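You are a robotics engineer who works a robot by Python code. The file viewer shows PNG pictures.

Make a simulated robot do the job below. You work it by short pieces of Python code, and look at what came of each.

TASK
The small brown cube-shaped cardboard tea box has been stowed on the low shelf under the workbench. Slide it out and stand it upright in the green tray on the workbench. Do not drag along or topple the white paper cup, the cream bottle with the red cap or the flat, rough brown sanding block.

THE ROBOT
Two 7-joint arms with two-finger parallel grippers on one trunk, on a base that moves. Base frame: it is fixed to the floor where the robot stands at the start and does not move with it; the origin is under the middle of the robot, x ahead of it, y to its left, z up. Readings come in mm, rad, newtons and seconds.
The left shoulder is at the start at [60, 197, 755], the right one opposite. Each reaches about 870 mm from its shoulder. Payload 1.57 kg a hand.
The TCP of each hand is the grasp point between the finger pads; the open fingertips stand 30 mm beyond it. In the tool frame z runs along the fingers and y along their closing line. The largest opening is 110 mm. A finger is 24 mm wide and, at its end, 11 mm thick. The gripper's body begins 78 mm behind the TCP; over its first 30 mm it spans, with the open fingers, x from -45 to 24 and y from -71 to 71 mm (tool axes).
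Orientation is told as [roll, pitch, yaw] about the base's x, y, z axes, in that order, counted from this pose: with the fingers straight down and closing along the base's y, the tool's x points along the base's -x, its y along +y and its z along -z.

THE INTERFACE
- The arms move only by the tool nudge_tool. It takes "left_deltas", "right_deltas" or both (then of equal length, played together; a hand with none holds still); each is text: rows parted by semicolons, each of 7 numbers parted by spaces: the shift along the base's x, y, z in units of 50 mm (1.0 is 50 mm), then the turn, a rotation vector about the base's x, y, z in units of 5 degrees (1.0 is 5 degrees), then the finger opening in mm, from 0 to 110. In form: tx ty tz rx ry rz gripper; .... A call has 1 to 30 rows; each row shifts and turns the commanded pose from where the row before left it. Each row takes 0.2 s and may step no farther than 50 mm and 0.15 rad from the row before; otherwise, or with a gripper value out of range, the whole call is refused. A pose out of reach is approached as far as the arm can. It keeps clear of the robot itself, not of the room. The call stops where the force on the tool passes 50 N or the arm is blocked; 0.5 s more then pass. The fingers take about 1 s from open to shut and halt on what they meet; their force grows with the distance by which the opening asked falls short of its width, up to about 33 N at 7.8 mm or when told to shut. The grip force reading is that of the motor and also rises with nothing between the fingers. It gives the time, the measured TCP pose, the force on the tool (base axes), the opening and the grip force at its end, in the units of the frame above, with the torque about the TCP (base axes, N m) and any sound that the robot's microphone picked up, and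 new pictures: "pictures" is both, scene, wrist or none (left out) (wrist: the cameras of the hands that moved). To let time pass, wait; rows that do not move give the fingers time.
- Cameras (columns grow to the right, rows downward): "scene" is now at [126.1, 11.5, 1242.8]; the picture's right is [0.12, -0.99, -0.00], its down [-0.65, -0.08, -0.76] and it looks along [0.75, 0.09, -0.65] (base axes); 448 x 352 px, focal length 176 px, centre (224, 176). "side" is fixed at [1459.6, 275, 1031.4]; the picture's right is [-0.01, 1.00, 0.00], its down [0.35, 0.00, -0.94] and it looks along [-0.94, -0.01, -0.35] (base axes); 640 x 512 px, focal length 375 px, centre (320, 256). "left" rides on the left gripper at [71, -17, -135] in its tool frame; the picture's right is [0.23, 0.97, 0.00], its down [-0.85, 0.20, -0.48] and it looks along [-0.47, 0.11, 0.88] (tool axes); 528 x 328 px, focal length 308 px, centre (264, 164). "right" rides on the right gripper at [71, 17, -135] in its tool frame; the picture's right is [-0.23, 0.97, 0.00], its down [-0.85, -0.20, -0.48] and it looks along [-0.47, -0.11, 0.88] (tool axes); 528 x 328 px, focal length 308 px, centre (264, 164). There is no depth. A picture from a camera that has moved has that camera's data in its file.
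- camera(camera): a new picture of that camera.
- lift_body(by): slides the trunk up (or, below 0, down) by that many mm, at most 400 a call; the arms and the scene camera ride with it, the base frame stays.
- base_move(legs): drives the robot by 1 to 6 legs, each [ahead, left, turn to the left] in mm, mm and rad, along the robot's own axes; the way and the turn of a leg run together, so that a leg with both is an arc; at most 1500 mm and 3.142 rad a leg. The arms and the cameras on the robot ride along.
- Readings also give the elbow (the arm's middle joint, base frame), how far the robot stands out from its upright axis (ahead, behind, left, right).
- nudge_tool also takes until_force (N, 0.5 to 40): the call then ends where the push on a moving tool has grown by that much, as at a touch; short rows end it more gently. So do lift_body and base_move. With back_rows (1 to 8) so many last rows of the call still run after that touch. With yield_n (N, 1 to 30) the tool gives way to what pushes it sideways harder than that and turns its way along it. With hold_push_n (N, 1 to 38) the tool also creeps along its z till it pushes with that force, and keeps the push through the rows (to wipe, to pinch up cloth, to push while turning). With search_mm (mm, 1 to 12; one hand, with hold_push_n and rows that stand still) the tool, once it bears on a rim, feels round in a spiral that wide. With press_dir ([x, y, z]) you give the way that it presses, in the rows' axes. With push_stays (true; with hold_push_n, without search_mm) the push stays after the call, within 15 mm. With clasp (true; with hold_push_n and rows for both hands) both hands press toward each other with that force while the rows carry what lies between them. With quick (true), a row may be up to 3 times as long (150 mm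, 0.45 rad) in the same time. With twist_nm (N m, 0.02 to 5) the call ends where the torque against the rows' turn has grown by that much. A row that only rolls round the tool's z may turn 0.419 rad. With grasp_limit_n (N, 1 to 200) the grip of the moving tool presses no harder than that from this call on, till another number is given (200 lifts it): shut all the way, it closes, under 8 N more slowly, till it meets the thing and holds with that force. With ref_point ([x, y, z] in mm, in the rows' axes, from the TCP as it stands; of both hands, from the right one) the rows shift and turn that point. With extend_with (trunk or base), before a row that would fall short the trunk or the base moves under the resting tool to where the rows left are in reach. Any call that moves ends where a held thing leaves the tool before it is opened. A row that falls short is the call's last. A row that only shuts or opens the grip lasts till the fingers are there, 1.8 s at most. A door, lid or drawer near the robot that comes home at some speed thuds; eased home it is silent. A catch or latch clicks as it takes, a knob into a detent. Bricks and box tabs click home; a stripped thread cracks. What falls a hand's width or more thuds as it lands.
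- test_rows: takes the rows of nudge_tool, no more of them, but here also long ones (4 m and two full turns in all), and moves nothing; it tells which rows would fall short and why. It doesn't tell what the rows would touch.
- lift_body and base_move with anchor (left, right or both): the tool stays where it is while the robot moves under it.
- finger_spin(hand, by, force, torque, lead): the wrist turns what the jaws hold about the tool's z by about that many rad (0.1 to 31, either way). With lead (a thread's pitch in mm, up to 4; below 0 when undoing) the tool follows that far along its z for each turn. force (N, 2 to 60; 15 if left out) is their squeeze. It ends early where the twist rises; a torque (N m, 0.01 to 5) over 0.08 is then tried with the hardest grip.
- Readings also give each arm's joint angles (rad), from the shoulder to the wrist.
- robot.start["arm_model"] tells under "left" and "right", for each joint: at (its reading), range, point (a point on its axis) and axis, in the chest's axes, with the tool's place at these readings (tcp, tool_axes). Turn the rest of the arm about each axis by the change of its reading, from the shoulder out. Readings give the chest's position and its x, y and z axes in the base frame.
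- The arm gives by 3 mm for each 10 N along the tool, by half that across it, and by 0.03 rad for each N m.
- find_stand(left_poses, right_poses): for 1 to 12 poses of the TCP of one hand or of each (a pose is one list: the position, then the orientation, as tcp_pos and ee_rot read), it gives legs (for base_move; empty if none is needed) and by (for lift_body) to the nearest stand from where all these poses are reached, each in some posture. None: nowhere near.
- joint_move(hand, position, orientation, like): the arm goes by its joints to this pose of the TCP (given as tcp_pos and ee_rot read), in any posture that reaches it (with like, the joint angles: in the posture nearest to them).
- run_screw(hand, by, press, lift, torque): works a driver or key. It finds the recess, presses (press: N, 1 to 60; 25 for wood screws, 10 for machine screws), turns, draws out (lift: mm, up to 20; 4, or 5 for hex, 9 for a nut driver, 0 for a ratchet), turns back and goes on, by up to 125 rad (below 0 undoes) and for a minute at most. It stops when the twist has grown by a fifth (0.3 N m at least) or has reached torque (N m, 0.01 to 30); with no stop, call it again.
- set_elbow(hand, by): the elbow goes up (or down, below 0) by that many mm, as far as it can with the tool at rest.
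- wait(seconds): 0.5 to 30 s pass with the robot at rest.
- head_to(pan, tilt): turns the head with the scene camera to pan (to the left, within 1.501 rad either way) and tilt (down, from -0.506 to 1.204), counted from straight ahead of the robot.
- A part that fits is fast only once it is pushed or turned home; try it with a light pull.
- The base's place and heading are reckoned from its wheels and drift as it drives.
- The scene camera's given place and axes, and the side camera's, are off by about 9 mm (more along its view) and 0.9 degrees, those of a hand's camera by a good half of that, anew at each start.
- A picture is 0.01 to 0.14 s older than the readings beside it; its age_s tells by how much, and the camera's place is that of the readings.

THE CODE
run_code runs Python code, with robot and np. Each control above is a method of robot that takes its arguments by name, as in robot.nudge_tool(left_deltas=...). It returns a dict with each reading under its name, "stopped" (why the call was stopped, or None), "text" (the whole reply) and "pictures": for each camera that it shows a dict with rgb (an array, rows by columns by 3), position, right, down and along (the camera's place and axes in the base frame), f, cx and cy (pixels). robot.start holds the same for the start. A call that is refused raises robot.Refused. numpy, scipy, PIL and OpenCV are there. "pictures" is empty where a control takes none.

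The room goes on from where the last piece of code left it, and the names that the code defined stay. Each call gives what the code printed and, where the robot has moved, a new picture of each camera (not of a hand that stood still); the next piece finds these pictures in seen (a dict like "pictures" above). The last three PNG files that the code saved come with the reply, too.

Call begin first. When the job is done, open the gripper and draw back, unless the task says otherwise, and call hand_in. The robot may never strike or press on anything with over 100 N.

Request:
begin()

```text
The code runs in /workdir/runs/start0.
time: 0.0
left_tcp_pos: [348.8, 151.0, 477.8]
left_ee_rot: [0.001, 0.002, 0.0]
left_contact_force: [0.3, -0.7, -0.2]
left_torque: [0.01, 0.0, 0.01]
left_gripper_width: 110.2
left_gripper_force: 0.0
left_joint angles: [-0.138, 0.492, 0.019, 2.391, -0.038, 0.257, 0.192]
left_elbow: [235.8, 174.4, 1011.5]
right_tcp_pos: [414.9, -173.1, 501.9]
right_ee_rot: [-0.001, 0.001, 0.0]
right_contact_force: [-0.5, 0.3, 0.0]
right_torque: [-0.02, 0.01, 0.0]
right_gripper_width: 109.8
right_gripper_force: 0.1
right_joint angles: [-0.143, 0.517, -0.086, 2.161, 0.093, 0.468, -0.014]
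right_elbow: [244.3, -173.6, 1008.3]
trunk travel left (down, up): [-250.0, 740.0]
robot x, y, heading: [0.9, 0.0, 0.004]
stands out: [460.0, 291.0, 273.0, 273.0]
chest position: [1.0, -0.3, 753.4]
chest axes: [[1.0, 0.0, -0.002], [0.0, 1.0, 0.0001], [0.002, -0.0001, 1.0]]
head pan, tilt: [0.124, 0.709]
at 0 s; pictures: scene, right, left, side
```

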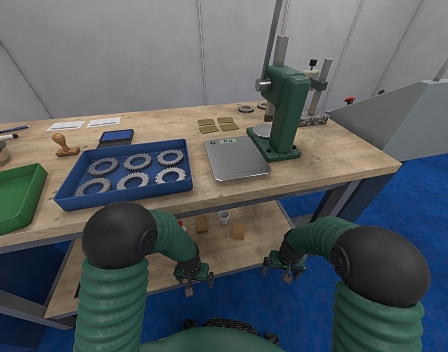

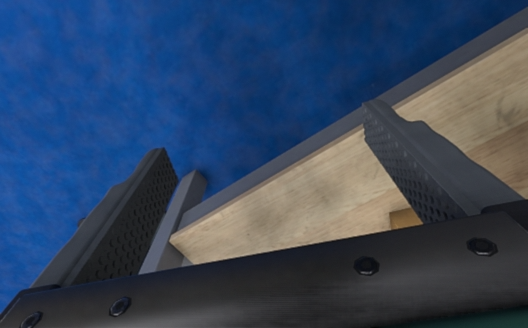

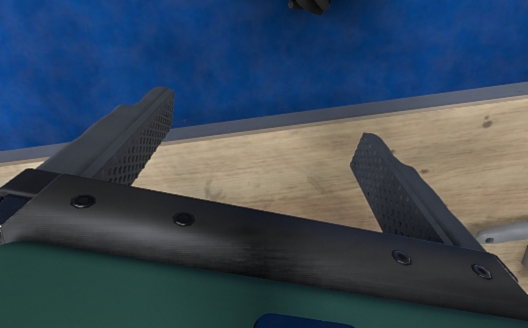

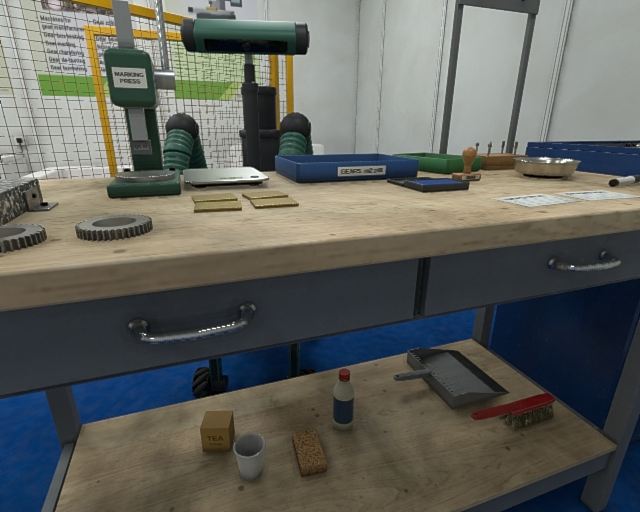

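```python
from PIL import Image
import json
s=robot.start
print(s.keys())
for k,p in s['pictures'].items():
    print(k,{a:(np.round(b,4).tolist() if a!='rgb' else b.shape) for a,b in p.items()})
print(s['arm_model'])
def save(p,name,scale=2,box=None):
    im=Image.fromarray(np.asarray(p['rgb']).astype('uint8'))
    if box: im=im.crop(box)
    im=im.resize((int(im.width*scale),int(im.height*scale)),Image.LANCZOS)
    im.save(name)
save(s['pictures']['scene'],'a.png',3)
save(s['pictures']['side'],'b.png',4,(160,330,420,512))
```

```text
dict_keys(['stopped', 'text', 'time', 'left_tcp_pos', 'left_ee_rot', 'left_contact_force', 'left_torque', 'left_gripper_width', 'left_gripper_force', 'left_joint angles', 'left_elbow', 'right_tcp_pos', 'right_ee_rot', 'right_contact_force', 'right_torque', 'right_gripper_width', 'right_gripper_force', 'right_joint angles', 'right_elbow', 'trunk travel left (down, up)', 'robot x, y, heading', 'stands out', 'chest position', 'chest axes', 'head pan, tilt', 'pictures', 'arm_model'])
scene {'position': [126.1, 11.5, 1242.8], 'right': [0.1233, -0.9924, -0.0003], 'down': [-0.6467, -0.0801, -0.7585], 'along': [0.7527, 0.0937, -0.6516], 'f': 176.0, 'cx': 224.0, 'cy': 176.0, 'age_s': 0.116, 'rgb': (352, 448, 3)}
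right {'position': [342.7, -156.3, 640.2], 'right': [0.2271, 0.9739, -0.0006], 'down': [0.8554, -0.1991, 0.4783], 'along': [0.4656, -0.1091, -0.8783], 'f': 308.5, 'cx': 264.0, 'cy': 164.0, 'age_s': 0.11, 'rgb': (328, 528, 3)}
left {'position': [278.1, 135.2, 612.2], 'right': [-0.2272, 0.9738, 0.0007], 'down': [0.8559, 0.1993, 0.4773], 'along': [0.4647, 0.1091, -0.8787], 'f': 308.5, 'cx': 264.0, 'cy': 164.0, 'age_s': 0.095, 'rgb': (328, 528, 3)}
side {'position': [1459.6, 275.0, 1031.4], 'right': [-0.0134, 0.9999, 0.0], 'down': [0.346, 0.0046, -0.9382], 'along': [-0.9381, -0.0126, -0.346], 'f': 374.6, 'cx': 320.0, 'cy': 256.0, 'age_s': 0.124, 'rgb': (512, 640, 3)}
{'left': {'at': [-0.13736, 0.49218, 0.0199, 2.39145, -0.03752, 0.25709, 0.19111], 'range': [[-2.25147, 2.25147], [-0.31416, 2.70526], [-2.56563, 2.56563], [0.03491, 2.56563], [-2.86234, 2.86234], [-2.00713, 2.00713], [-3.00197, 3.00197]], 'point': [[58.7, 197.2, -98.9], [58.5, 197.2, 1.1], [101.9, 191.2, 83.3], [234.3, 172.2, 258.4], [293.2, 162.2, 171.9], [346.3, 152.0, -31.4], [346.5, 152.0, -101.4]], 'axis': [[-0.002, 0.0001, 1.0], [0.1369, 0.9906, 0.0002], [-0.4664, 0.0646, -0.8822], [0.1542, 0.988, -0.0091], [-0.2526, 0.0484, 0.9664], [0.19, 0.9818, 0.0005], [-0.0031, 0.0001, 1.0]], 'slides': [False, False, False, False, False, False, False], 'tcp': [347.1, 152.0, -274.4], 'tool_axes': [[-1.0, 0.0, -0.0031], [0.0, 1.0, -0.0001], [0.0031, -0.0001, -1.0]]}, 'right': {'at': [-0.14329, 0.51609, -0.08517, 2.16054, 0.09233, 0.46722, -0.01344], 'range': [[-2.25147, 2.25147], [-0.31416, 2.70526], [-2.56563, 2.56563], [0.03491, 2.56563], [-2.86234, 2.86234], [-2.00713, 2.00713], [-3.00197, 3.00197]], 'point': [[58.7, -197.2, -98.9], [58.5, -197.2, 1.1], [103.8, -190.6, 82.2], [240.6, -173.9, 254.2], [317.0, -171.6,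 181.9], [412.3, -173.0, -5.6], [412.5, -173.0, -75.6]], 'axis': [[0.002, -0.0001, -1.0], [-0.1428, 0.9898, -0.0003], [0.4867, 0.0705, 0.8707], [-0.0689, 0.9967, -0.0422], [0.4531, -0.0064, -0.8914], [0.0134, 0.9999, -0.0004], [0.0032, -0.0004, -1.0]], 'slides': [False, False, False, False, False, False, False], 'tcp': [413.1, -173.1, -248.6], 'tool_axes': [[-1.0, -0.0001, -0.0032], [-0.0001, 1.0, -0.0004], [0.0032, -0.0004, -1.0]]}}
at 0 s; pictures: a.png, b.png
```

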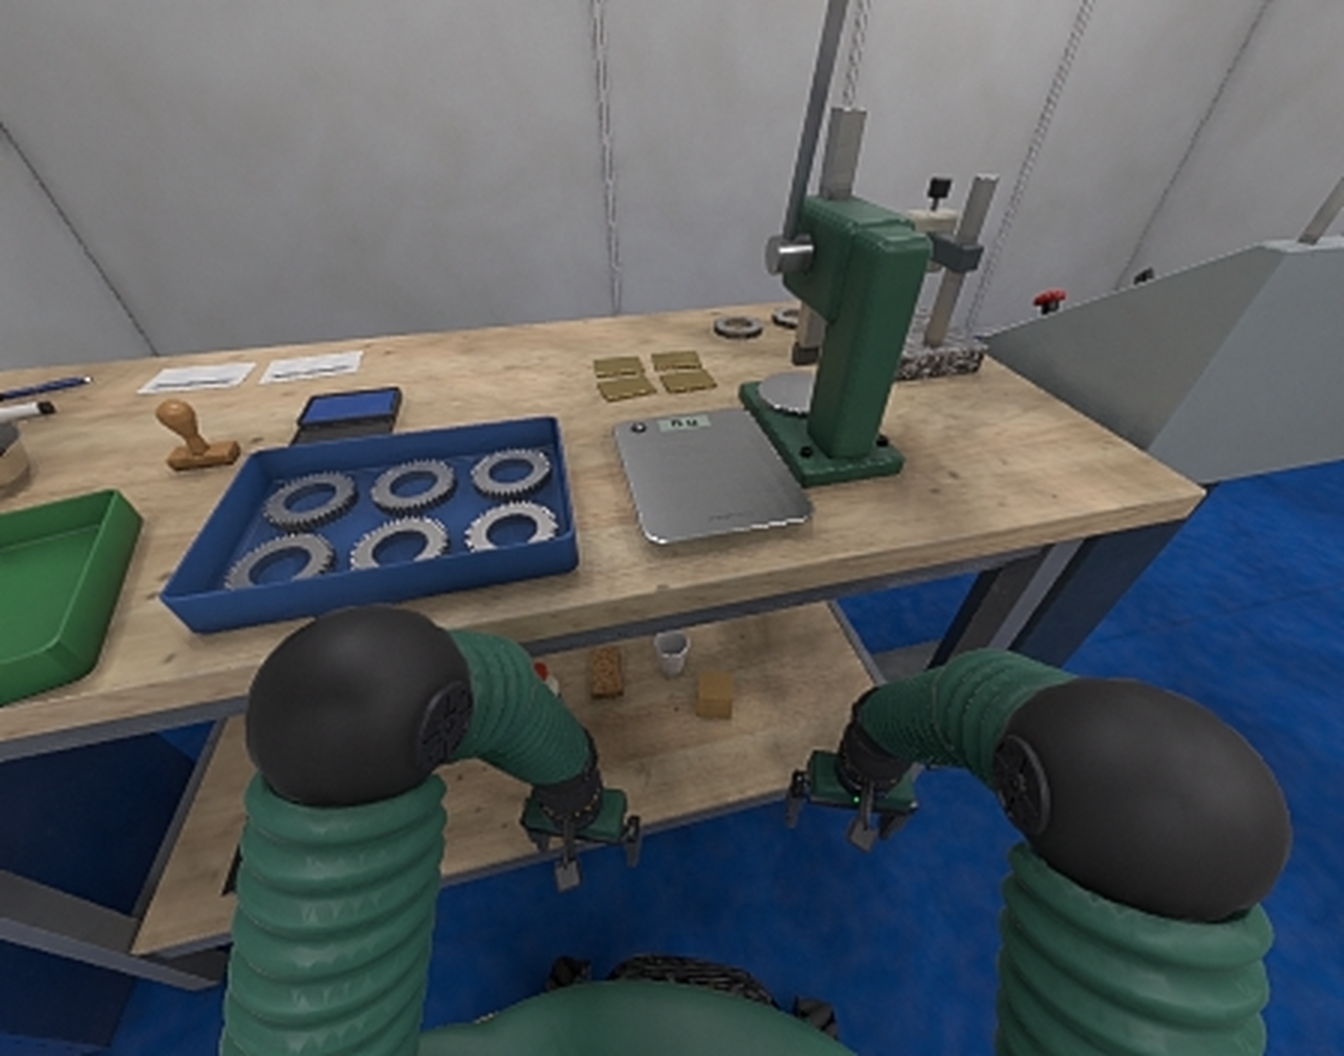

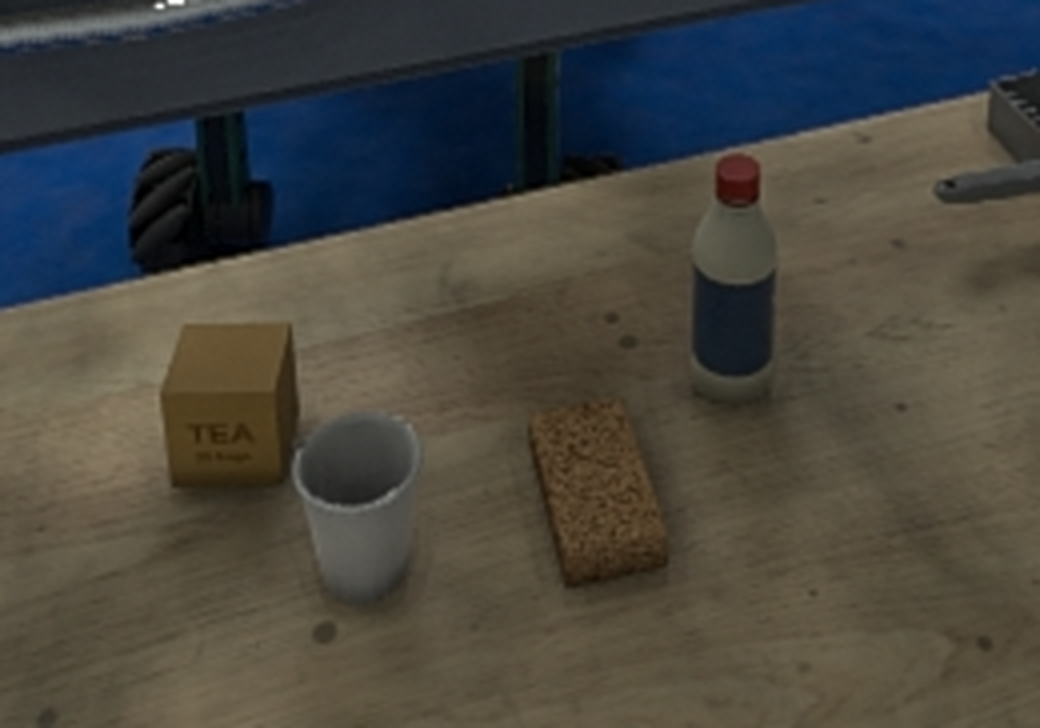

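```python
def ray(p,u,v):
    d=np.array(p['along'])+np.array(p['right'])*(u-p['cx'])/p['f']+np.array(p['down'])*(v-p['cy'])/p['f']
    return np.array(p['position'],float),d/np.linalg.norm(d)
def tri(*obs):
    A=np.zeros((3,3));b=np.zeros(3)
    for p,u,v in obs:
        o,d=ray(p,u,v);M=np.eye(3)-np.outer(d,d);A+=M;b+=M@o
    x=np.linalg.solve(A,b)
    res=[np.linalg.norm(np.cross(x-ray(p,u,v)[0],ray(p,u,v)[1])) for p,u,v in obs]
    return np.round(x,1),np.round(res,1)
def onz(p,u,v,z):
    o,d=ray(p,u,v);return np.round(o+d*(z-o[2])/d[2],1)
def proj(p,x):
    r=np.array(x,float)-np.array(p['position']);zz=r@np.array(p['along'])
    return np.round([p['cx']+p['f']*(r@np.array(p['right']))/zz,p['cy']+p['f']*(r@np.array(p['down']))/zz],1)
S=s['pictures']['scene'];D=s['pictures']['side']
print('box top',tri((S,715/3,685/3),(D,160+230/4,330+358/4)))
print('cup top',tri((S,672/3,641/3),(D,160+358/4,330+460/4)))
print('block',tri((S,607/3,668/3),(D,160+597/4,330+478/4)))
print('cap',tri((S,540/3,668/3),(D,160+738/4,330+165/4)))
print('brass',tri((S,652/3,377/3),(D,245,201)))
print('stamp top',tri((S,172/3,402/3),(D,470,148)))
print('gear',tri((S,738/3,325/3),(D,114,223)))
print('shelf corner near right',tri((S,135/3,950/3),(D,473,339)))
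save(D,'b.png',2)
save(S,'a.png',8,(170,190,310,300))
```

```text
box top (array([723.9,   3.9, 321.7]), array([4., 4.]))
cup top (array([811.6, 101.4, 333.1]), array([4.5, 4.5]))
block (array([768.7, 236.1, 274.3]), array([3.5, 3.5]))
cap (array([657.9, 324.4, 419.1]), array([3., 3.]))
brass (array([852.5, 137.5, 903.4]), array([5.9, 5.9]))
stamp top (array([573. , 605.4, 971.9]), array([5.1, 5.1]))
gear (array([1029.2,   16.9,  917.7]), array([7.1, 7.1]))
shelf corner near right (array([214.6, 844.5, 235.5]), array([0.6, 0.6]))
at 0 s; pictures: b.png, a.png
```

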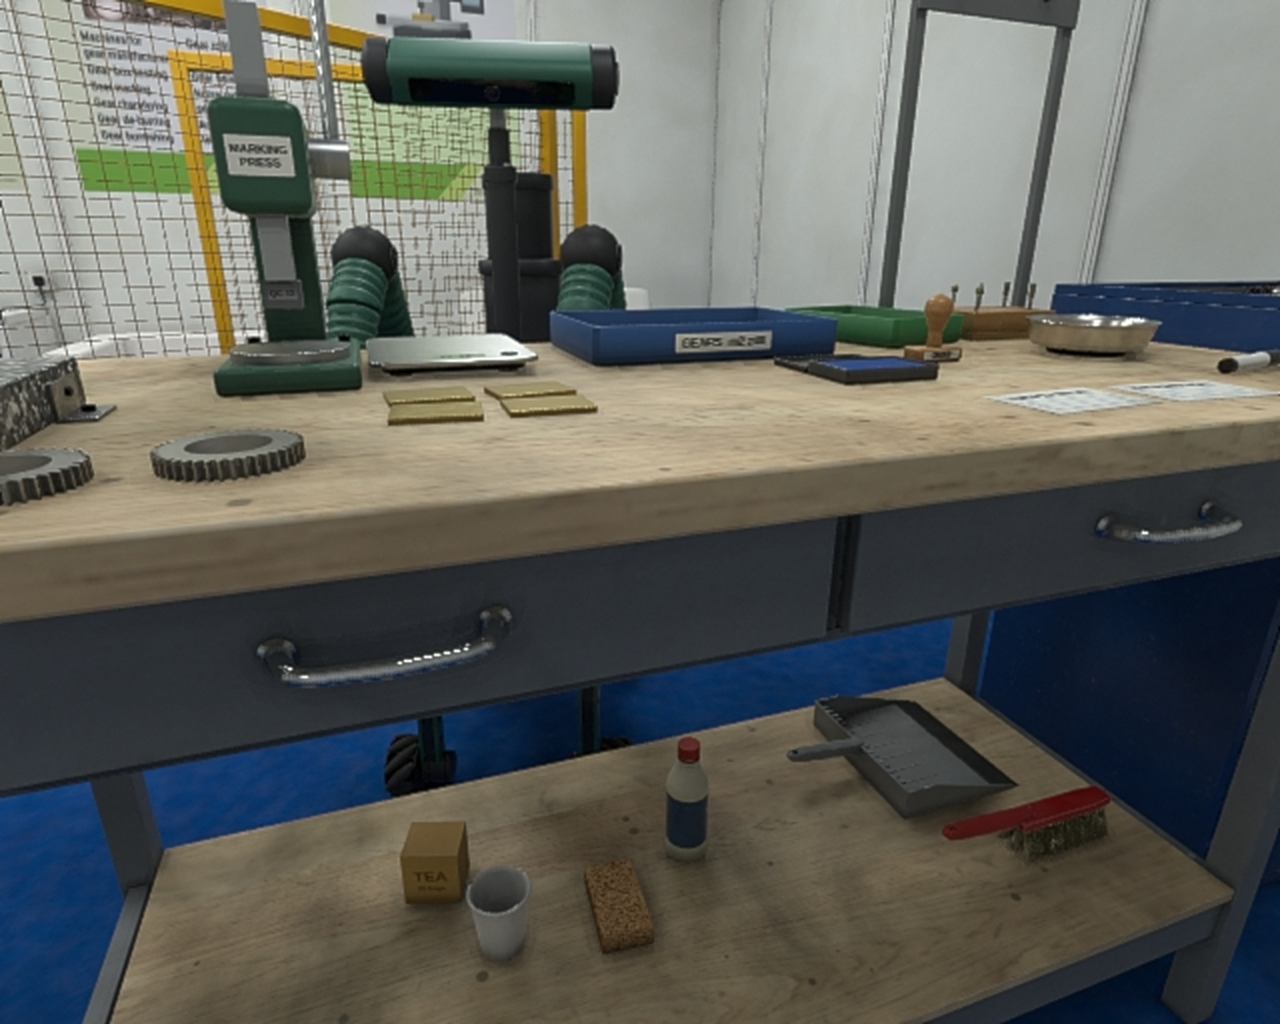

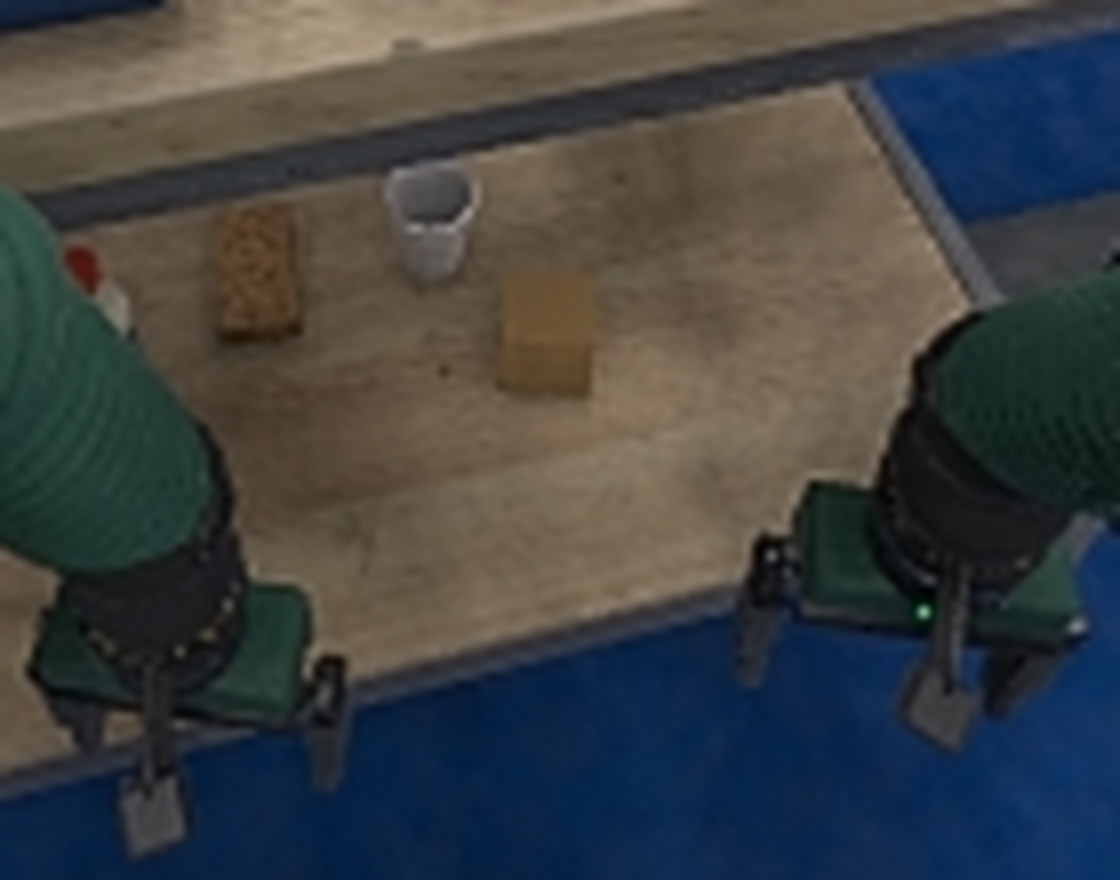

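```python
for z in (245,250,255):
  print('z',z)
  print('box bottom far face',onz(D,160+171/4,330+486/4,z),onz(D,160+280/4,330+483/4,z))
  print('box bottom near face',onz(S,170+501/8,190+392/8,z),onz(S,170+590/8,190+395/8,z))
print('top side',[onz(D,160+u/4,330+v/4,322) for u,v in [(162,391),(276,391),(292,323),(184,324)]])
print('top scene',[onz(S,170+u/8,190+v/8,322) for u,v in [(503,343),(592,346),(592,275),(507,273)]])
print('shelf front scene',[onz(S,u/3,v/3,250) for u,v in [(135,950),(440,877),(640,827),(790,790)]])
print('shelf front side',[onz(D,u/2,v/2,250) for u,v in [(163,850),(500,775),(945,678),(1230,895),(110,1024)]])
print('bench front scene',[onz(S,u/3,v/3,900) for u,v in [(0,735),(600,603),(1203,490),(985,350)]])
print('tray',[onz(S,u/3,v/3,945) for u,v in [(0,512),(118,490),(60,650),(0,670)]])
print('apron bottom far',[ (tri) for tri in []])
print(robot.start['text'])
```

```text
z 245
box bottom far face [750.7 -29.1 245. ] [747.5  38.8 245. ]
box bottom near face [696.   29.2 245. ] [701.9 -38.7 245. ]
z 250
box bottom far face [755.2 -27.2 250. ] [752.   40.3 250. ]
box bottom near face [693.1  29.1 250. ] [699.  -38.4 250. ]
z 255
box bottom far face [759.7 -25.3 255. ] [756.5  41.8 255. ]
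box bottom near face [690.3  29.  255. ] [696.1 -38.2 255. ]
top side [array([751.1, -26.1, 322. ]), array([750.2,  43.4, 322. ]), array([693.7,  40.1, 322. ]), array([695.5, -29.3, 322. ])]
top scene [array([690.8,  29.7, 322. ]), array([696.3, -34.8, 322. ]), array([756.6, -32.5, 322. ]), array([750.4,  31.8, 322. ])]
shelf front scene [array([213.3, 831.8, 250. ]), array([359.5, 422.1, 250. ]), array([474.1, 111.1, 250. ]), array([ 569.7, -150.6,  250. ])]
shelf front side [array([ 673.9, -382.3,  250. ]), array([517.6,  46.1, 250. ]), array([236.6, 832.9, 250. ]), array([ 729.2, 1010.6,  250. ]), array([ 911.7, -292.4,  250. ])]
bench front scene [array([249.8, 490.5, 900. ]), array([416.9, 109.8, 900. ]), array([ 656. , -504.2,  900. ]), array([1029.5, -393.2,  900. ])]
tray [array([417.8, 655.8, 945. ]), array([460.4, 580.8, 945. ]), array([292., 453., 945.]), array([273. , 476.4, 945. ])]
apron bottom far []
time: 0.0
left_tcp_pos: [348.8, 151.0, 477.8]
left_ee_rot: [0.001, 0.002, 0.0]
left_contact_force: [0.3, -0.7, -0.2]
left_torque: [0.01, 0.0, 0.01]
left_gripper_width: 110.2
left_gripper_force: 0.0
left_joint angles: [-0.138, 0.492, 0.019, 2.391, -0.038, 0.257, 0.192]
left_elbow: [235.8, 174.4, 1011.5]
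right_tcp_pos: [414.9, -173.1, 501.9]
right_ee_rot: [-0.001, 0.001, 0.0]
right_contact_force: [-0.5, 0.3, 0.0]
right_torque: [-0.02, 0.01, 0.0]
right_gripper_width: 109.8
right_gripper_force: 0.1
right_joint angles: [-0.143, 0.517, -0.086, 2.161, 0.093, 0.468, -0.014]
right_elbow: [244.3, -173.6, 1008.3]
trunk travel left (down, up): [-250.0, 740.0]
robot x, y, heading: [0.9, 0.0, 0.004]
stands out: [460.0, 291.0, 273.0, 273.0]
chest position: [1.0, -0.3, 753.4]
chest axes: [[1.0, 0.0, -0.002], [0.0, 1.0, 0.0001], [0.002, -0.0001, 1.0]]
head pan, tilt: [0.124, 0.709]
at 0 s; pictures: none, as the robot has not moved
```

```python
r=robot.head_to(pan=0.9,tilt=0.7)
S2=r['pictures']['scene']
save(S2,'a.png',3)
print({a:(np.round(b,4).tolist() if a!='rgb' else b.shape) for a,b in S2.items()})
r=robot.head_to(pan=-0.9,tilt=0.7)
S3=r['pictures']['scene']
save(S3,'b.png',3)
r=robot.head_to(pan=0.2,tilt=0.9)
```

```text
{'position': [91.4, 74.1, 1243.6], 'right': [0.783, -0.622, -0.0016], 'down': [-0.4022, -0.5044, -0.7641], 'along': [0.4745, 0.5989, -0.6451], 'f': 176.0, 'cx': 224.0, 'cy': 176.0, 'age_s': 0.099, 'rgb': (352, 448, 3)}
at 5 s; pictures: scene, side, a.png, b.png
```

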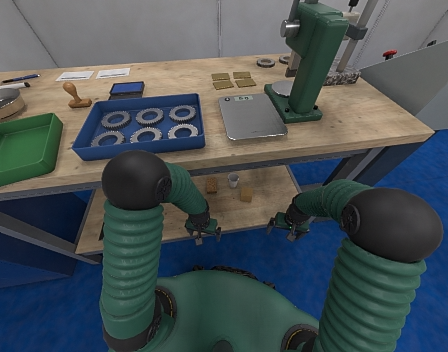

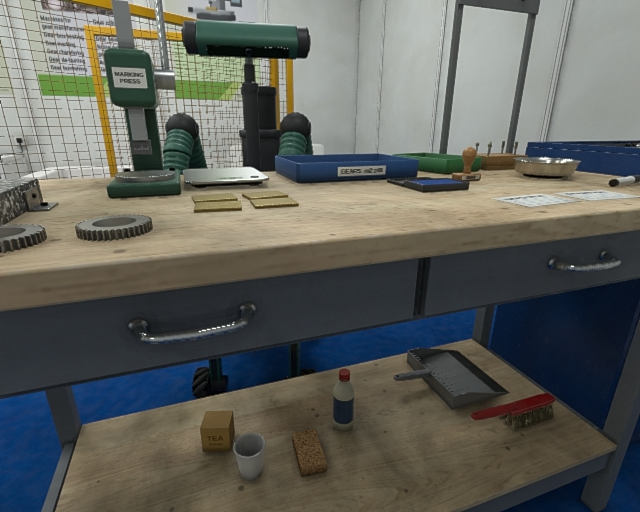

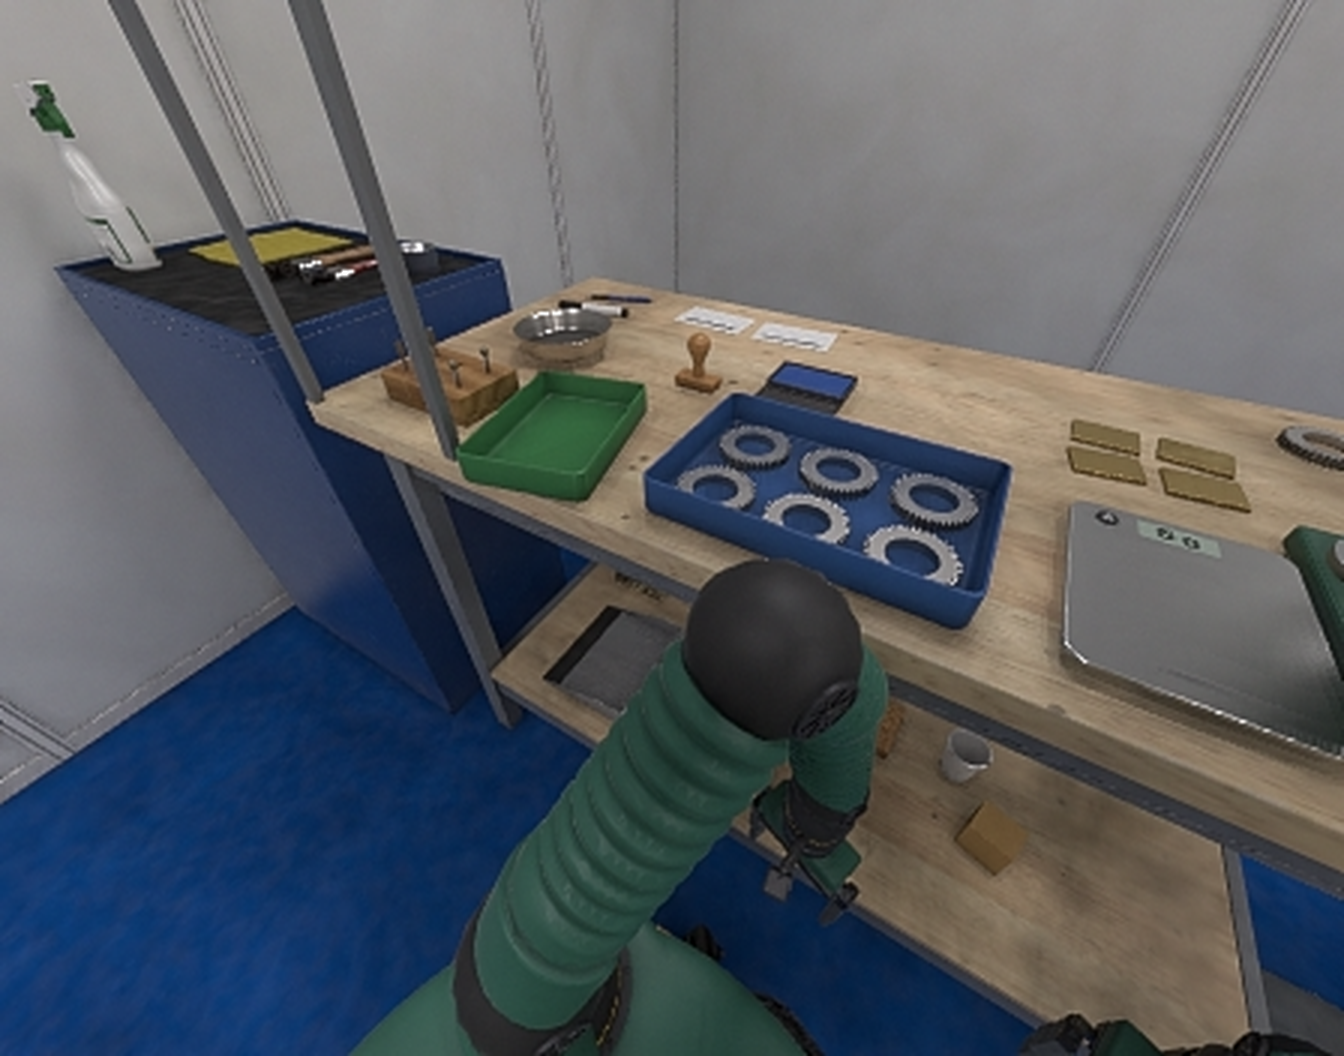

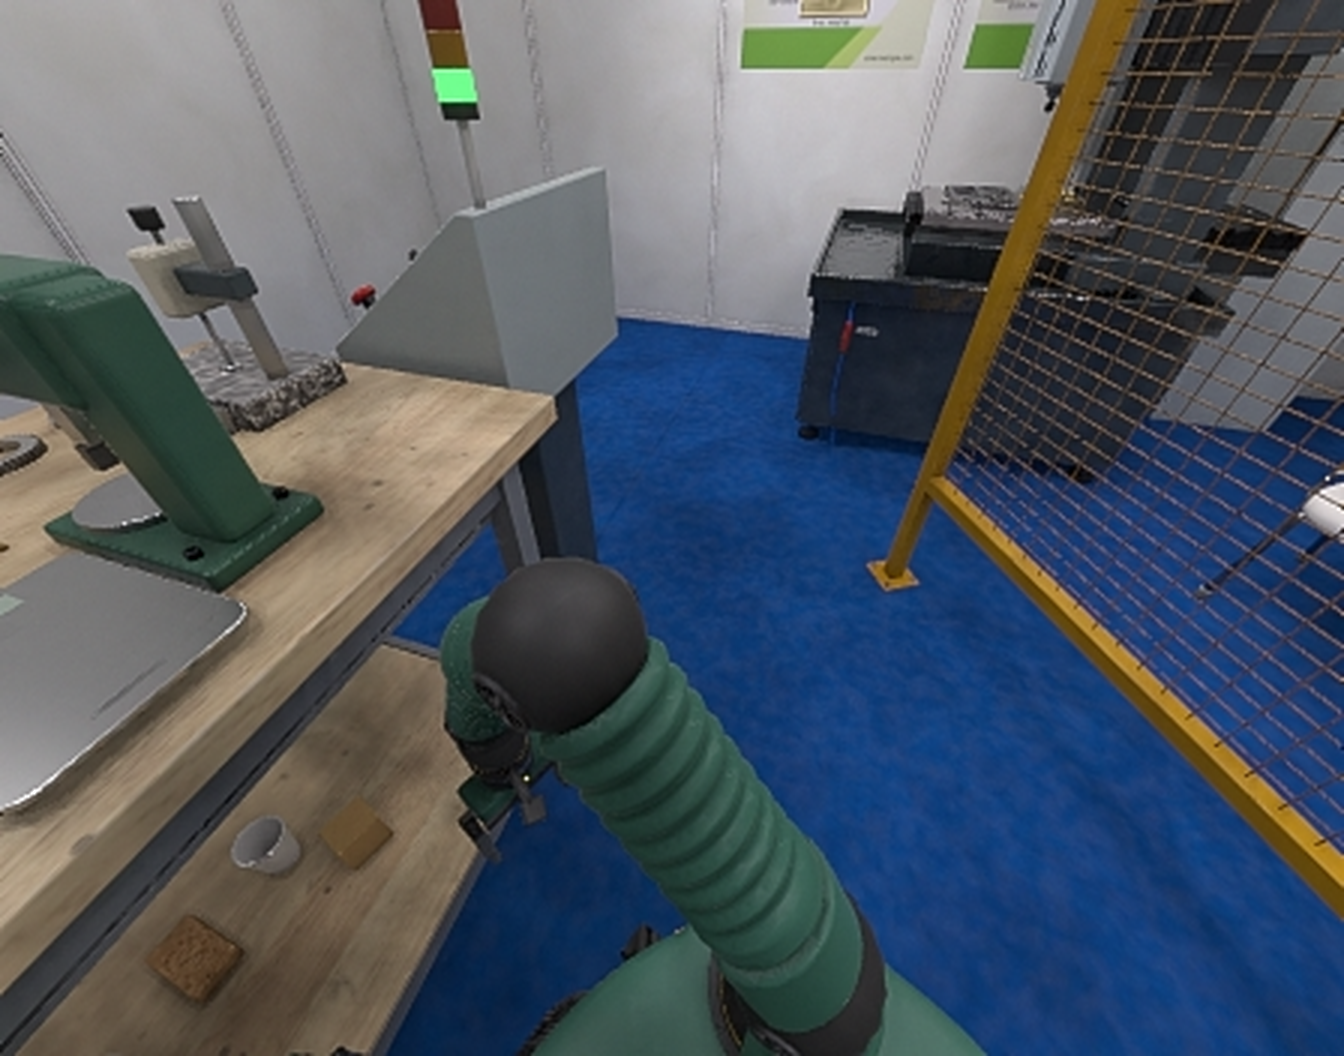

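```python
from scipy.spatial.transform import Rotation as Rot
R0=np.diag([-1.,1,-1])
last=dict(r)
def Rof(e): return Rot.from_euler('xyz',e).as_matrix()@R0
def upd(r):
    global last
    last=r; return r
def rows_to(hand,pos,eul,grip,step=25,astep=0.08,n=None,frm=None):
    p0,e0=(np.array(last[hand+'_tcp_pos']),last[hand+'_ee_rot']) if frm is None else (np.array(frm[0],float),frm[1])
    dp=np.array(pos,float)-p0
    rv=np.zeros(3) if eul is None else (Rot.from_euler('xyz',eul)*Rot.from_euler('xyz',e0).inv()).as_rotvec()
    if n is None: n=int(max(1,np.ceil(np.linalg.norm(dp)/step),np.ceil(np.linalg.norm(rv)/astep)))
    row=' '.join('%.5f'%v for v in list(dp/n/50)+list(np.degrees(rv)/n/5))+' %.1f'%grip
    return ';'.join([row]*n)
def show(r,h='left'):
    for k in ['stopped',h+'_tcp_pos',h+'_ee_rot',h+'_contact_force',h+'_torque',h+'_gripper_width',h+'_gripper_force',h+'_joint angles',h+'_elbow','chest position','robot x, y, heading']:
        print(' ',k,r.get(k))
    for l in r['text'].split('\n'):
        if 'sound' in l or 'heard' in l: print(l)
def go(hand,pos,eul,grip,step=25,astep=0.08,**kw):
    r=upd(robot.nudge_tool(**{hand+'_deltas':rows_to(hand,pos,eul,grip,step,astep)},**kw)); show(r,hand); return r
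nb=np.array([0.938,0.346,0])
print('posts',onz(S2,450/3,457/3,900),onz(S2,317/3,400/3,900))
for z in (935,945): print('tray rim',[onz(S2,u/3,v/3,z) for u,v in [(457,452),(540,371),(646,384),(586,472)]])
print('tray base',[onz(S2,u/3,v/3,900) for u,v in [(466,480),(583,501),(646,412)]])
print('edge',[onz(S2,u/3,v/3,900)@nb for u,v in [(311,407),(650,560),(1000,692),(1340,825)]])
print(r.keys())
print(robot.test_rows(left_deltas=rows_to('left',[520,130,560],[0,-0.785,0],110))['text'])
```

```text
posts [217.9 662.9 900. ] [125.5 927.4 900. ]
tray rim [array([214.7, 608.1, 935. ]), array([385.8, 742.6, 935. ]), array([477. , 616.3, 935. ]), array([304.7, 486.6, 935. ])]
tray rim [array([210.7, 590.8, 945. ]), array([376.3, 720.9, 945. ]), array([464.5, 598.7, 945. ]), array([297.8, 473.3, 945. ])]
tray base [array([214.2, 604.4, 900. ]), array([297.4, 487.9, 900. ]), array([469. , 607.2, 900. ])]
edge [np.float64(421.92499999999995), np.float64(408.1805999999999), np.float64(423.82379999999995), np.float64(430.0902)]
dict_keys(['stopped', 'text', 'time', 'left_tcp_pos', 'left_ee_rot', 'left_contact_force', 'left_torque', 'left_gripper_width', 'left_gripper_force', 'left_joint angles', 'left_elbow', 'right_tcp_pos', 'right_ee_rot', 'right_contact_force', 'right_torque', 'right_gripper_width', 'right_gripper_force', 'right_joint angles', 'right_elbow', 'trunk travel left (down, up)', 'robot x, y, heading', 'stands out', 'chest position', 'chest axes', 'head pan, tilt', 'pictures'])
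every row is in reach
at 5 s; pictures: scene, side
```

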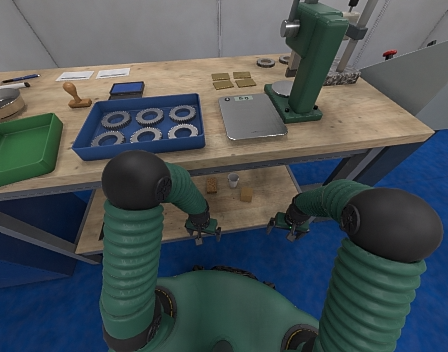

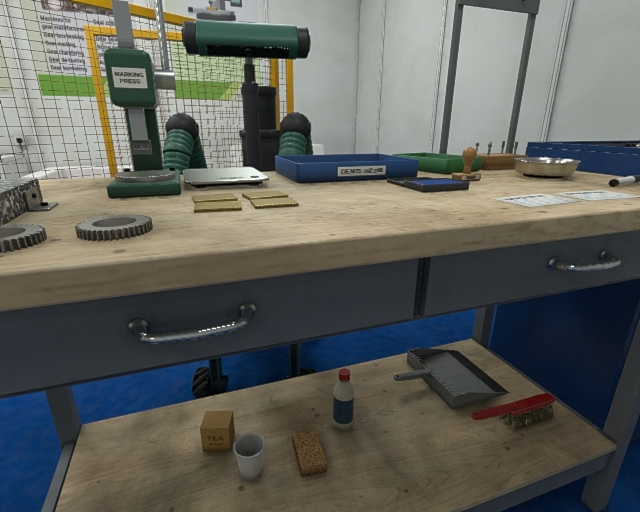

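```python
r=go('left',[480,90,570],[0,-0.785,0],110,step=20,astep=0.06)
r=upd(robot.lift_body(by=-130)); show(r); show(r,'right')
```

```text
stopped None
  left_tcp_pos [480.2, 90.8, 569.9]
  left_ee_rot [0.004, -0.783, -0.002]
  left_contact_force [-0.1, -0.5, 0.9]
  left_torque [0.02, -0.02, 0.04]
  left_gripper_width 110.2
  left_gripper_force 0.0
  left_joint angles [-0.483, 0.384, -0.08, 2.473, 0.559, -0.517, -0.18]
  left_elbow [191.1, 129.6, 1028.9]
  chest position [0.9, -0.6, 753.5]
  robot x, y, heading [0.9, 0.0, 0.004]
  stopped None
  left_tcp_pos [480.9, 90.5, 440.2]
  left_ee_rot [0.004, -0.783, -0.002]
  left_contact_force [0.0, 0.0, 0.0]
  left_torque [0.03, -0.01, 0.01]
  left_gripper_width 110.2
  left_gripper_force 0.0
  left_joint angles [-0.469, 0.384, -0.065, 2.471, 0.564, -0.518, -0.188]
  left_elbow [191.7, 131.7, 901.2]
  chest position [1.1, -0.5, 624.6]
  robot x, y, heading [0.9, 0.0, 0.004]
  stopped None
  right_tcp_pos [414.7, -174.1, 372.0]
  right_ee_rot [-0.001, 0.001, 0.0]
  right_contact_force [-0.6, -0.4, -0.4]
  right_torque [0.0, -0.02, -0.01]
  right_gripper_width 109.8
  right_gripper_force 0.1
  right_joint angles [-0.143, 0.517, -0.087, 2.159, 0.094, 0.468, -0.016]
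  right_elbow [241.9, -172.8, 878.6]
  chest position [1.1, -0.5, 624.6]
  robot x, y, heading [0.9, 0.0, 0.004]
at 12 s; pictures: scene, right, left, side
```

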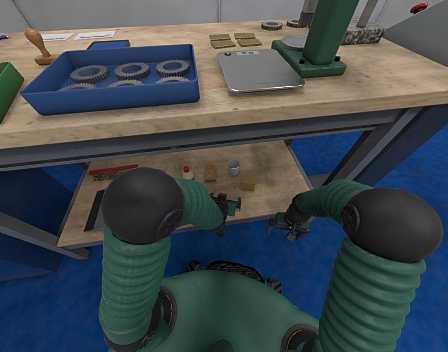

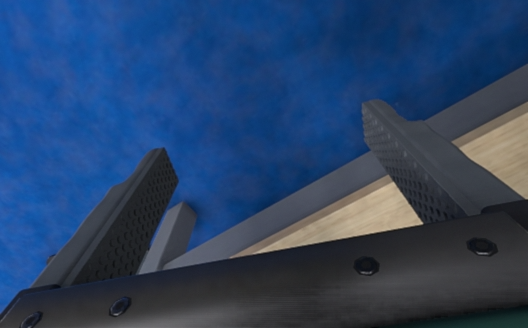

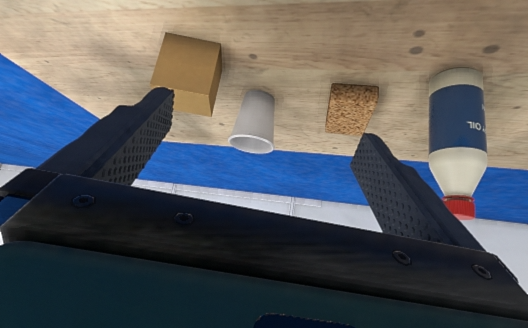

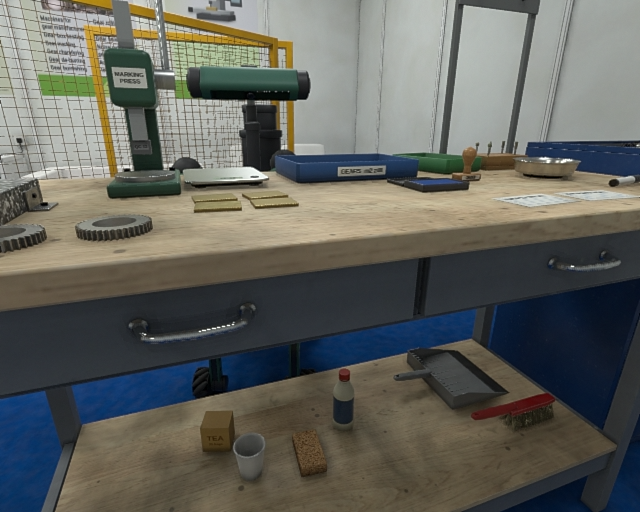

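```python
L1=seen['left']; S4=seen['scene']
r=upd(robot.lift_body(by=-118,anchor='both')); show(r); show(r,'right')
r=go('left',[500,10,430],[0,-0.785,0],110,step=20,pictures='both')
L2=r['pictures']['left']; S5=r['pictures']['scene']
save(L1,'a.png',5,(130,10,300,170)); save(L2,'b.png',2.5); save(S5,'c.png',3)
```

```text
stopped None
  left_tcp_pos [480.9, 90.6, 440.2]
  left_ee_rot [0.004, -0.783, -0.002]
  left_contact_force [-0.3, -0.1, 0.0]
  left_torque [0.0, 0.0, 0.03]
  left_gripper_width 110.2
  left_gripper_force 0.1
  left_joint angles [-0.489, 0.319, -0.087, 2.473, 0.627, -0.464, -0.26]
  left_elbow [177.2, 138.1, 892.7]
  chest position [0.7, -1.1, 606.9]
  robot x, y, heading [0.9, 0.0, 0.004]
  stopped None
  right_tcp_pos [414.3, -174.2, 371.6]
  right_ee_rot [-0.001, 0.001, 0.0]
  right_contact_force [0.1, 0.2, -0.9]
  right_torque [-0.02, 0.02, 0.01]
  right_gripper_width 109.8
  right_gripper_force 0.1
  right_joint angles [-0.15, 0.469, -0.094, 2.159, 0.086, 0.517, -0.007]
  right_elbow [232.9, -175.4, 869.4]
  chest position [0.7, -1.1, 606.9]
  robot x, y, heading [0.9, 0.0, 0.004]
  stopped None
  left_tcp_pos [499.4, 10.3, 433.0]
  left_ee_rot [-0.006, -0.79, 0.004]
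  left_contact_force [0.4, -0.2, 0.0]
  left_torque [0.01, 0.0, 0.0]
  left_gripper_width 110.2
  left_gripper_force 0.0
  left_joint angles [-0.48, 0.443, 0.147, 2.279, 1.054, -0.545, -0.571]
  left_elbow [207.6, 116.7, 873.8]
  chest position [0.9, -0.8, 605.5]
  robot x, y, heading [0.9, 0.0, 0.004]
at 15 s; pictures: scene, left, side, a.png, b.png, c.png
```

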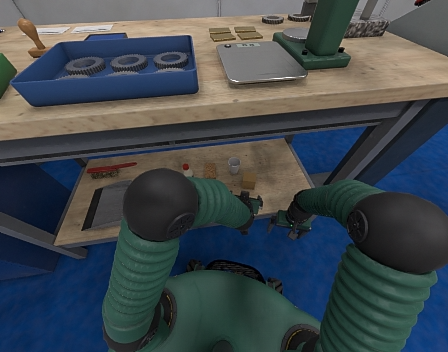

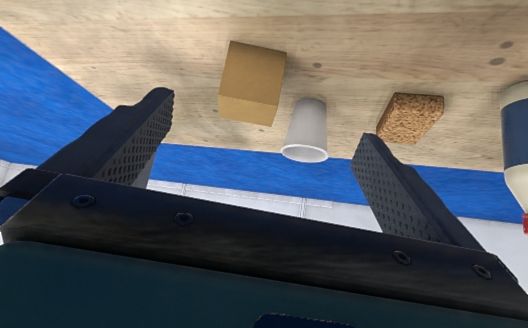

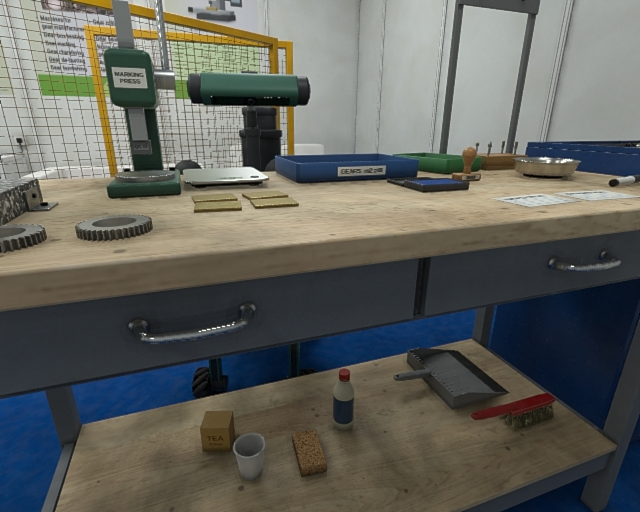

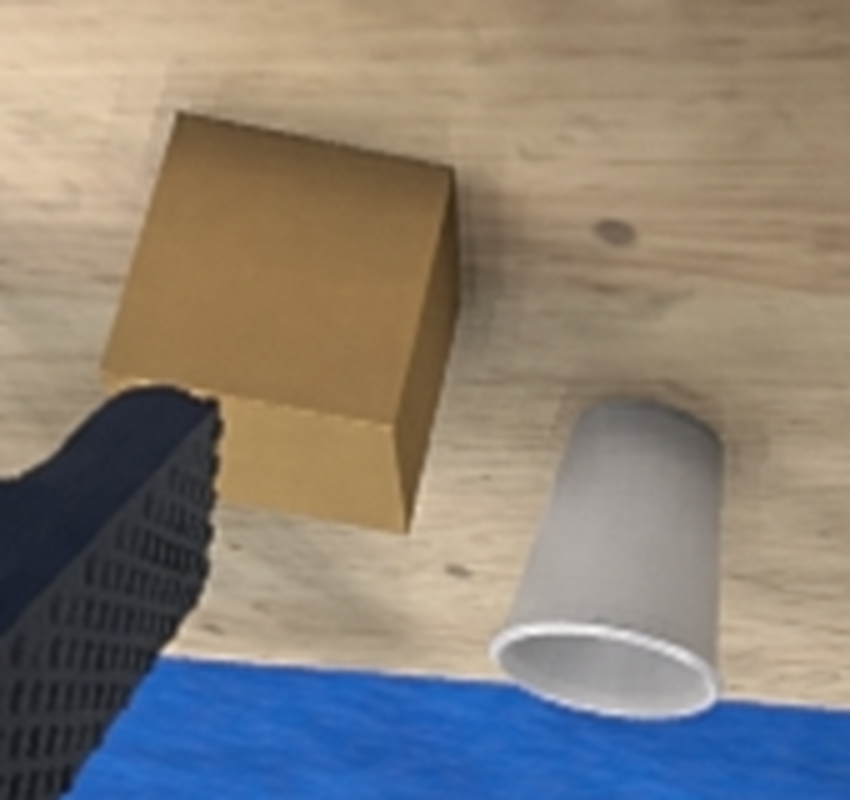

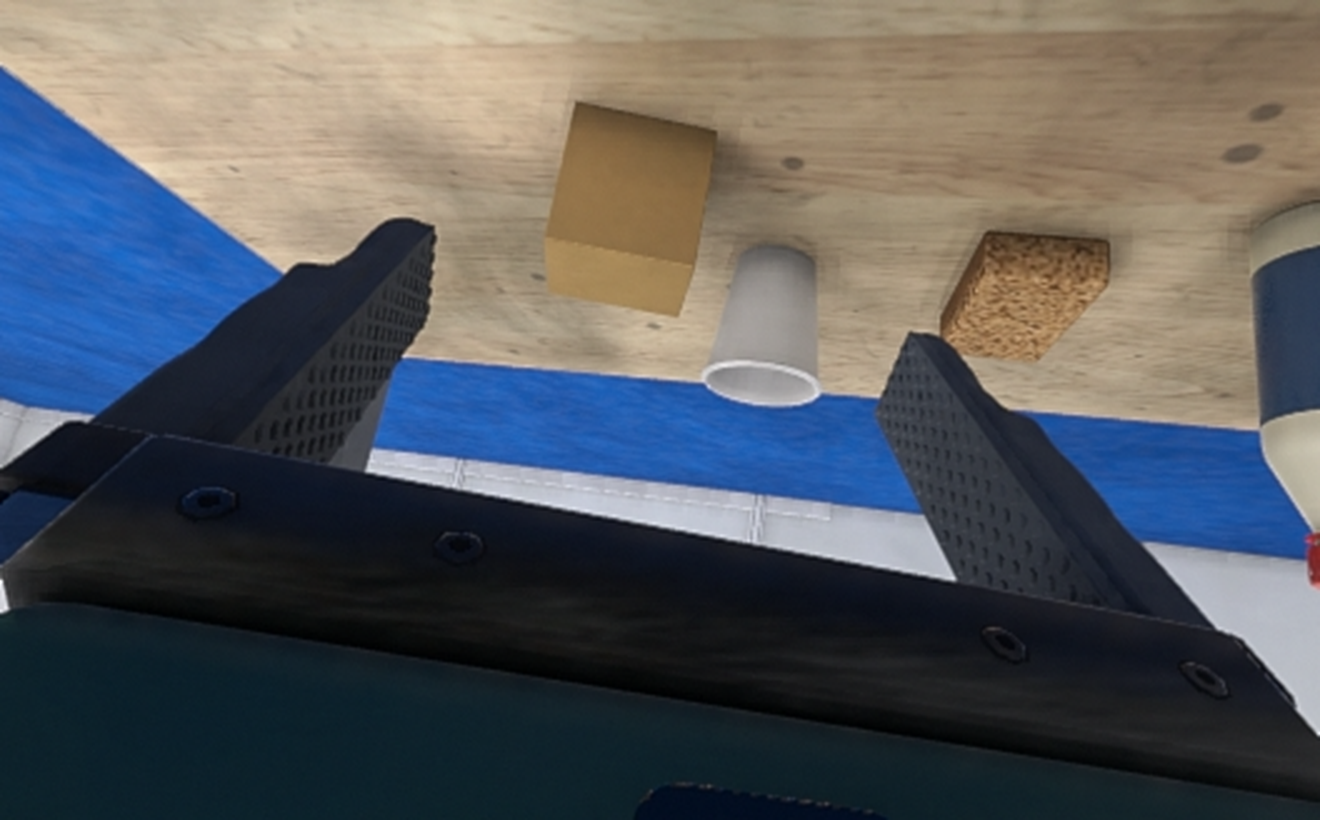

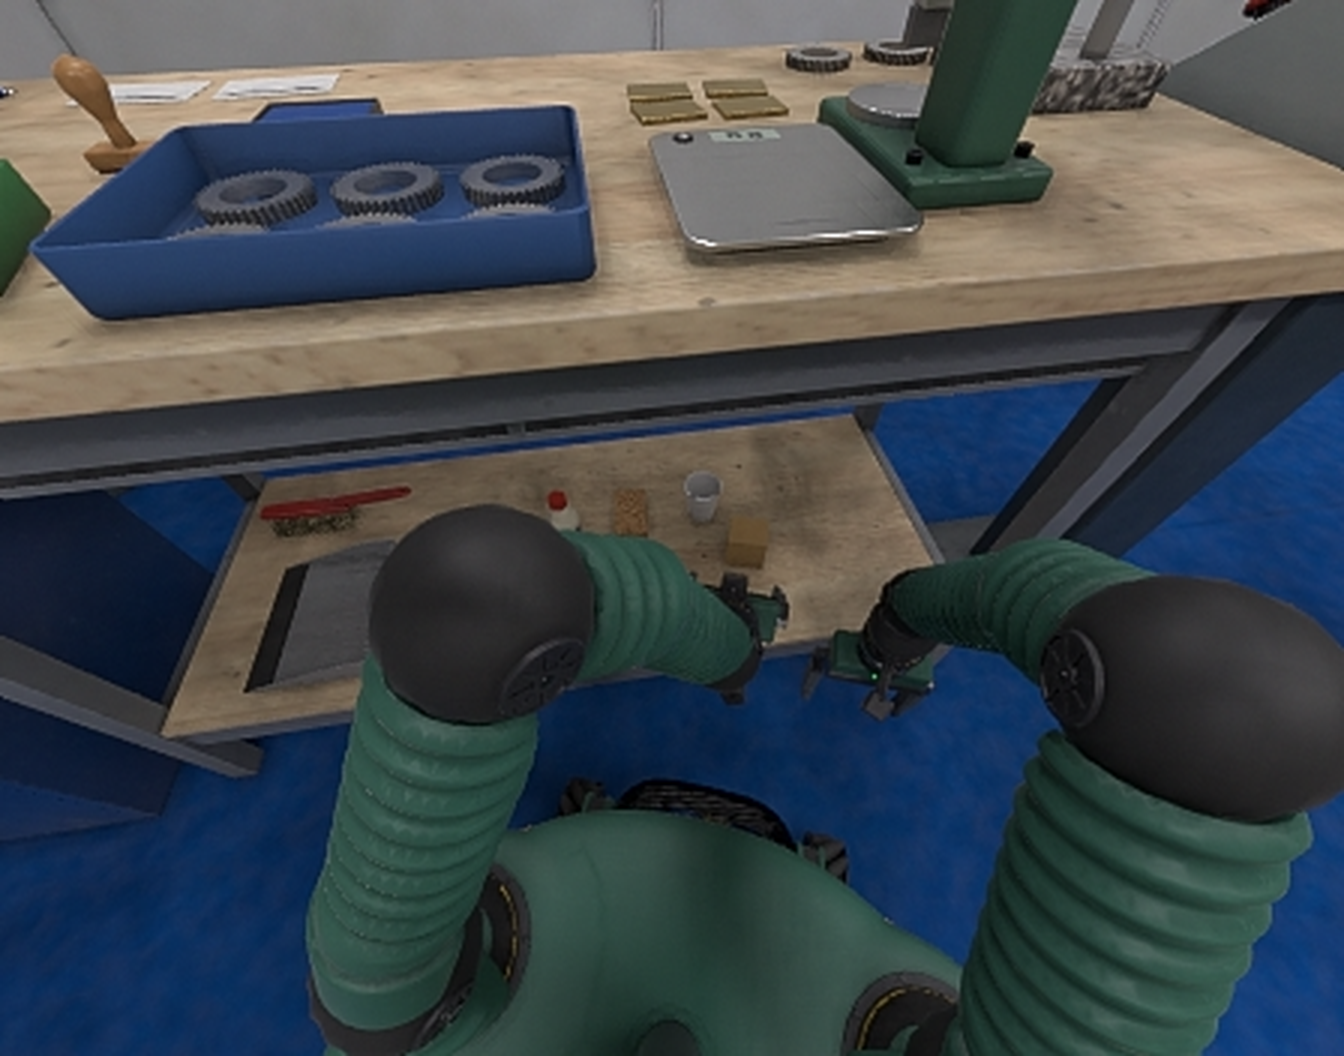

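```python
print(last['trunk travel left (down, up)'])
a=lambda u,v:(L1,130+u/5,10+v/5)
b=lambda u,v:(L2,u/2.5,v/2.5)
d=lambda u,v:(D,160+u/4,330+v/4)
print('near bottom right',tri(a(178,112),b(576,101)))
print('near bottom left',tri(a(455,168),b(717,131)))
print('near top right',tri(a(100,376),b(545,236)),tri(a(100,376),b(545,236),d(184,324)))
print('near top left',tri(a(392,425),b(694,264)),tri(a(392,425),b(694,264),d(292,323)))
print('far top left',tri(a(409,533),b(680,316)),tri(a(409,533),b(680,316),d(276,391)))
print('far top right',tri(b(547,290),d(162,391)))
print(robot.test_rows(left_deltas=rows_to('left',[724,4,290],[0,-0.785,0.03],110))['text'])
```

```text
[-102.0, 888.0]
near bottom right (array([674.7, -35.4, 238. ]), array([0.8, 0.8]))
near bottom left (array([669.6,  34. , 238.8]), array([0.7, 0.7]))
near top right (array([675.5, -35.1, 312.2]), array([1.4, 1.4])) (array([681.1, -35.8, 309.2]), array([1.8, 1.2, 0.9]))
near top left (array([669.1,  33.7, 312. ]), array([0.9, 0.9])) (array([677.5,  34.2, 307.4]), array([1.8, 0.9, 1. ]))
far top left (array([725.3,  38.1, 313.6]), array([0.7, 0.7])) (array([736.4,  38.5, 308.6]), array([1.6, 1.1, 0.5]))
far top right (array([737.8, -32.6, 308.9]), array([0.8, 0.8]))
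every row is in reach
at 15 s; pictures: scene, side
```

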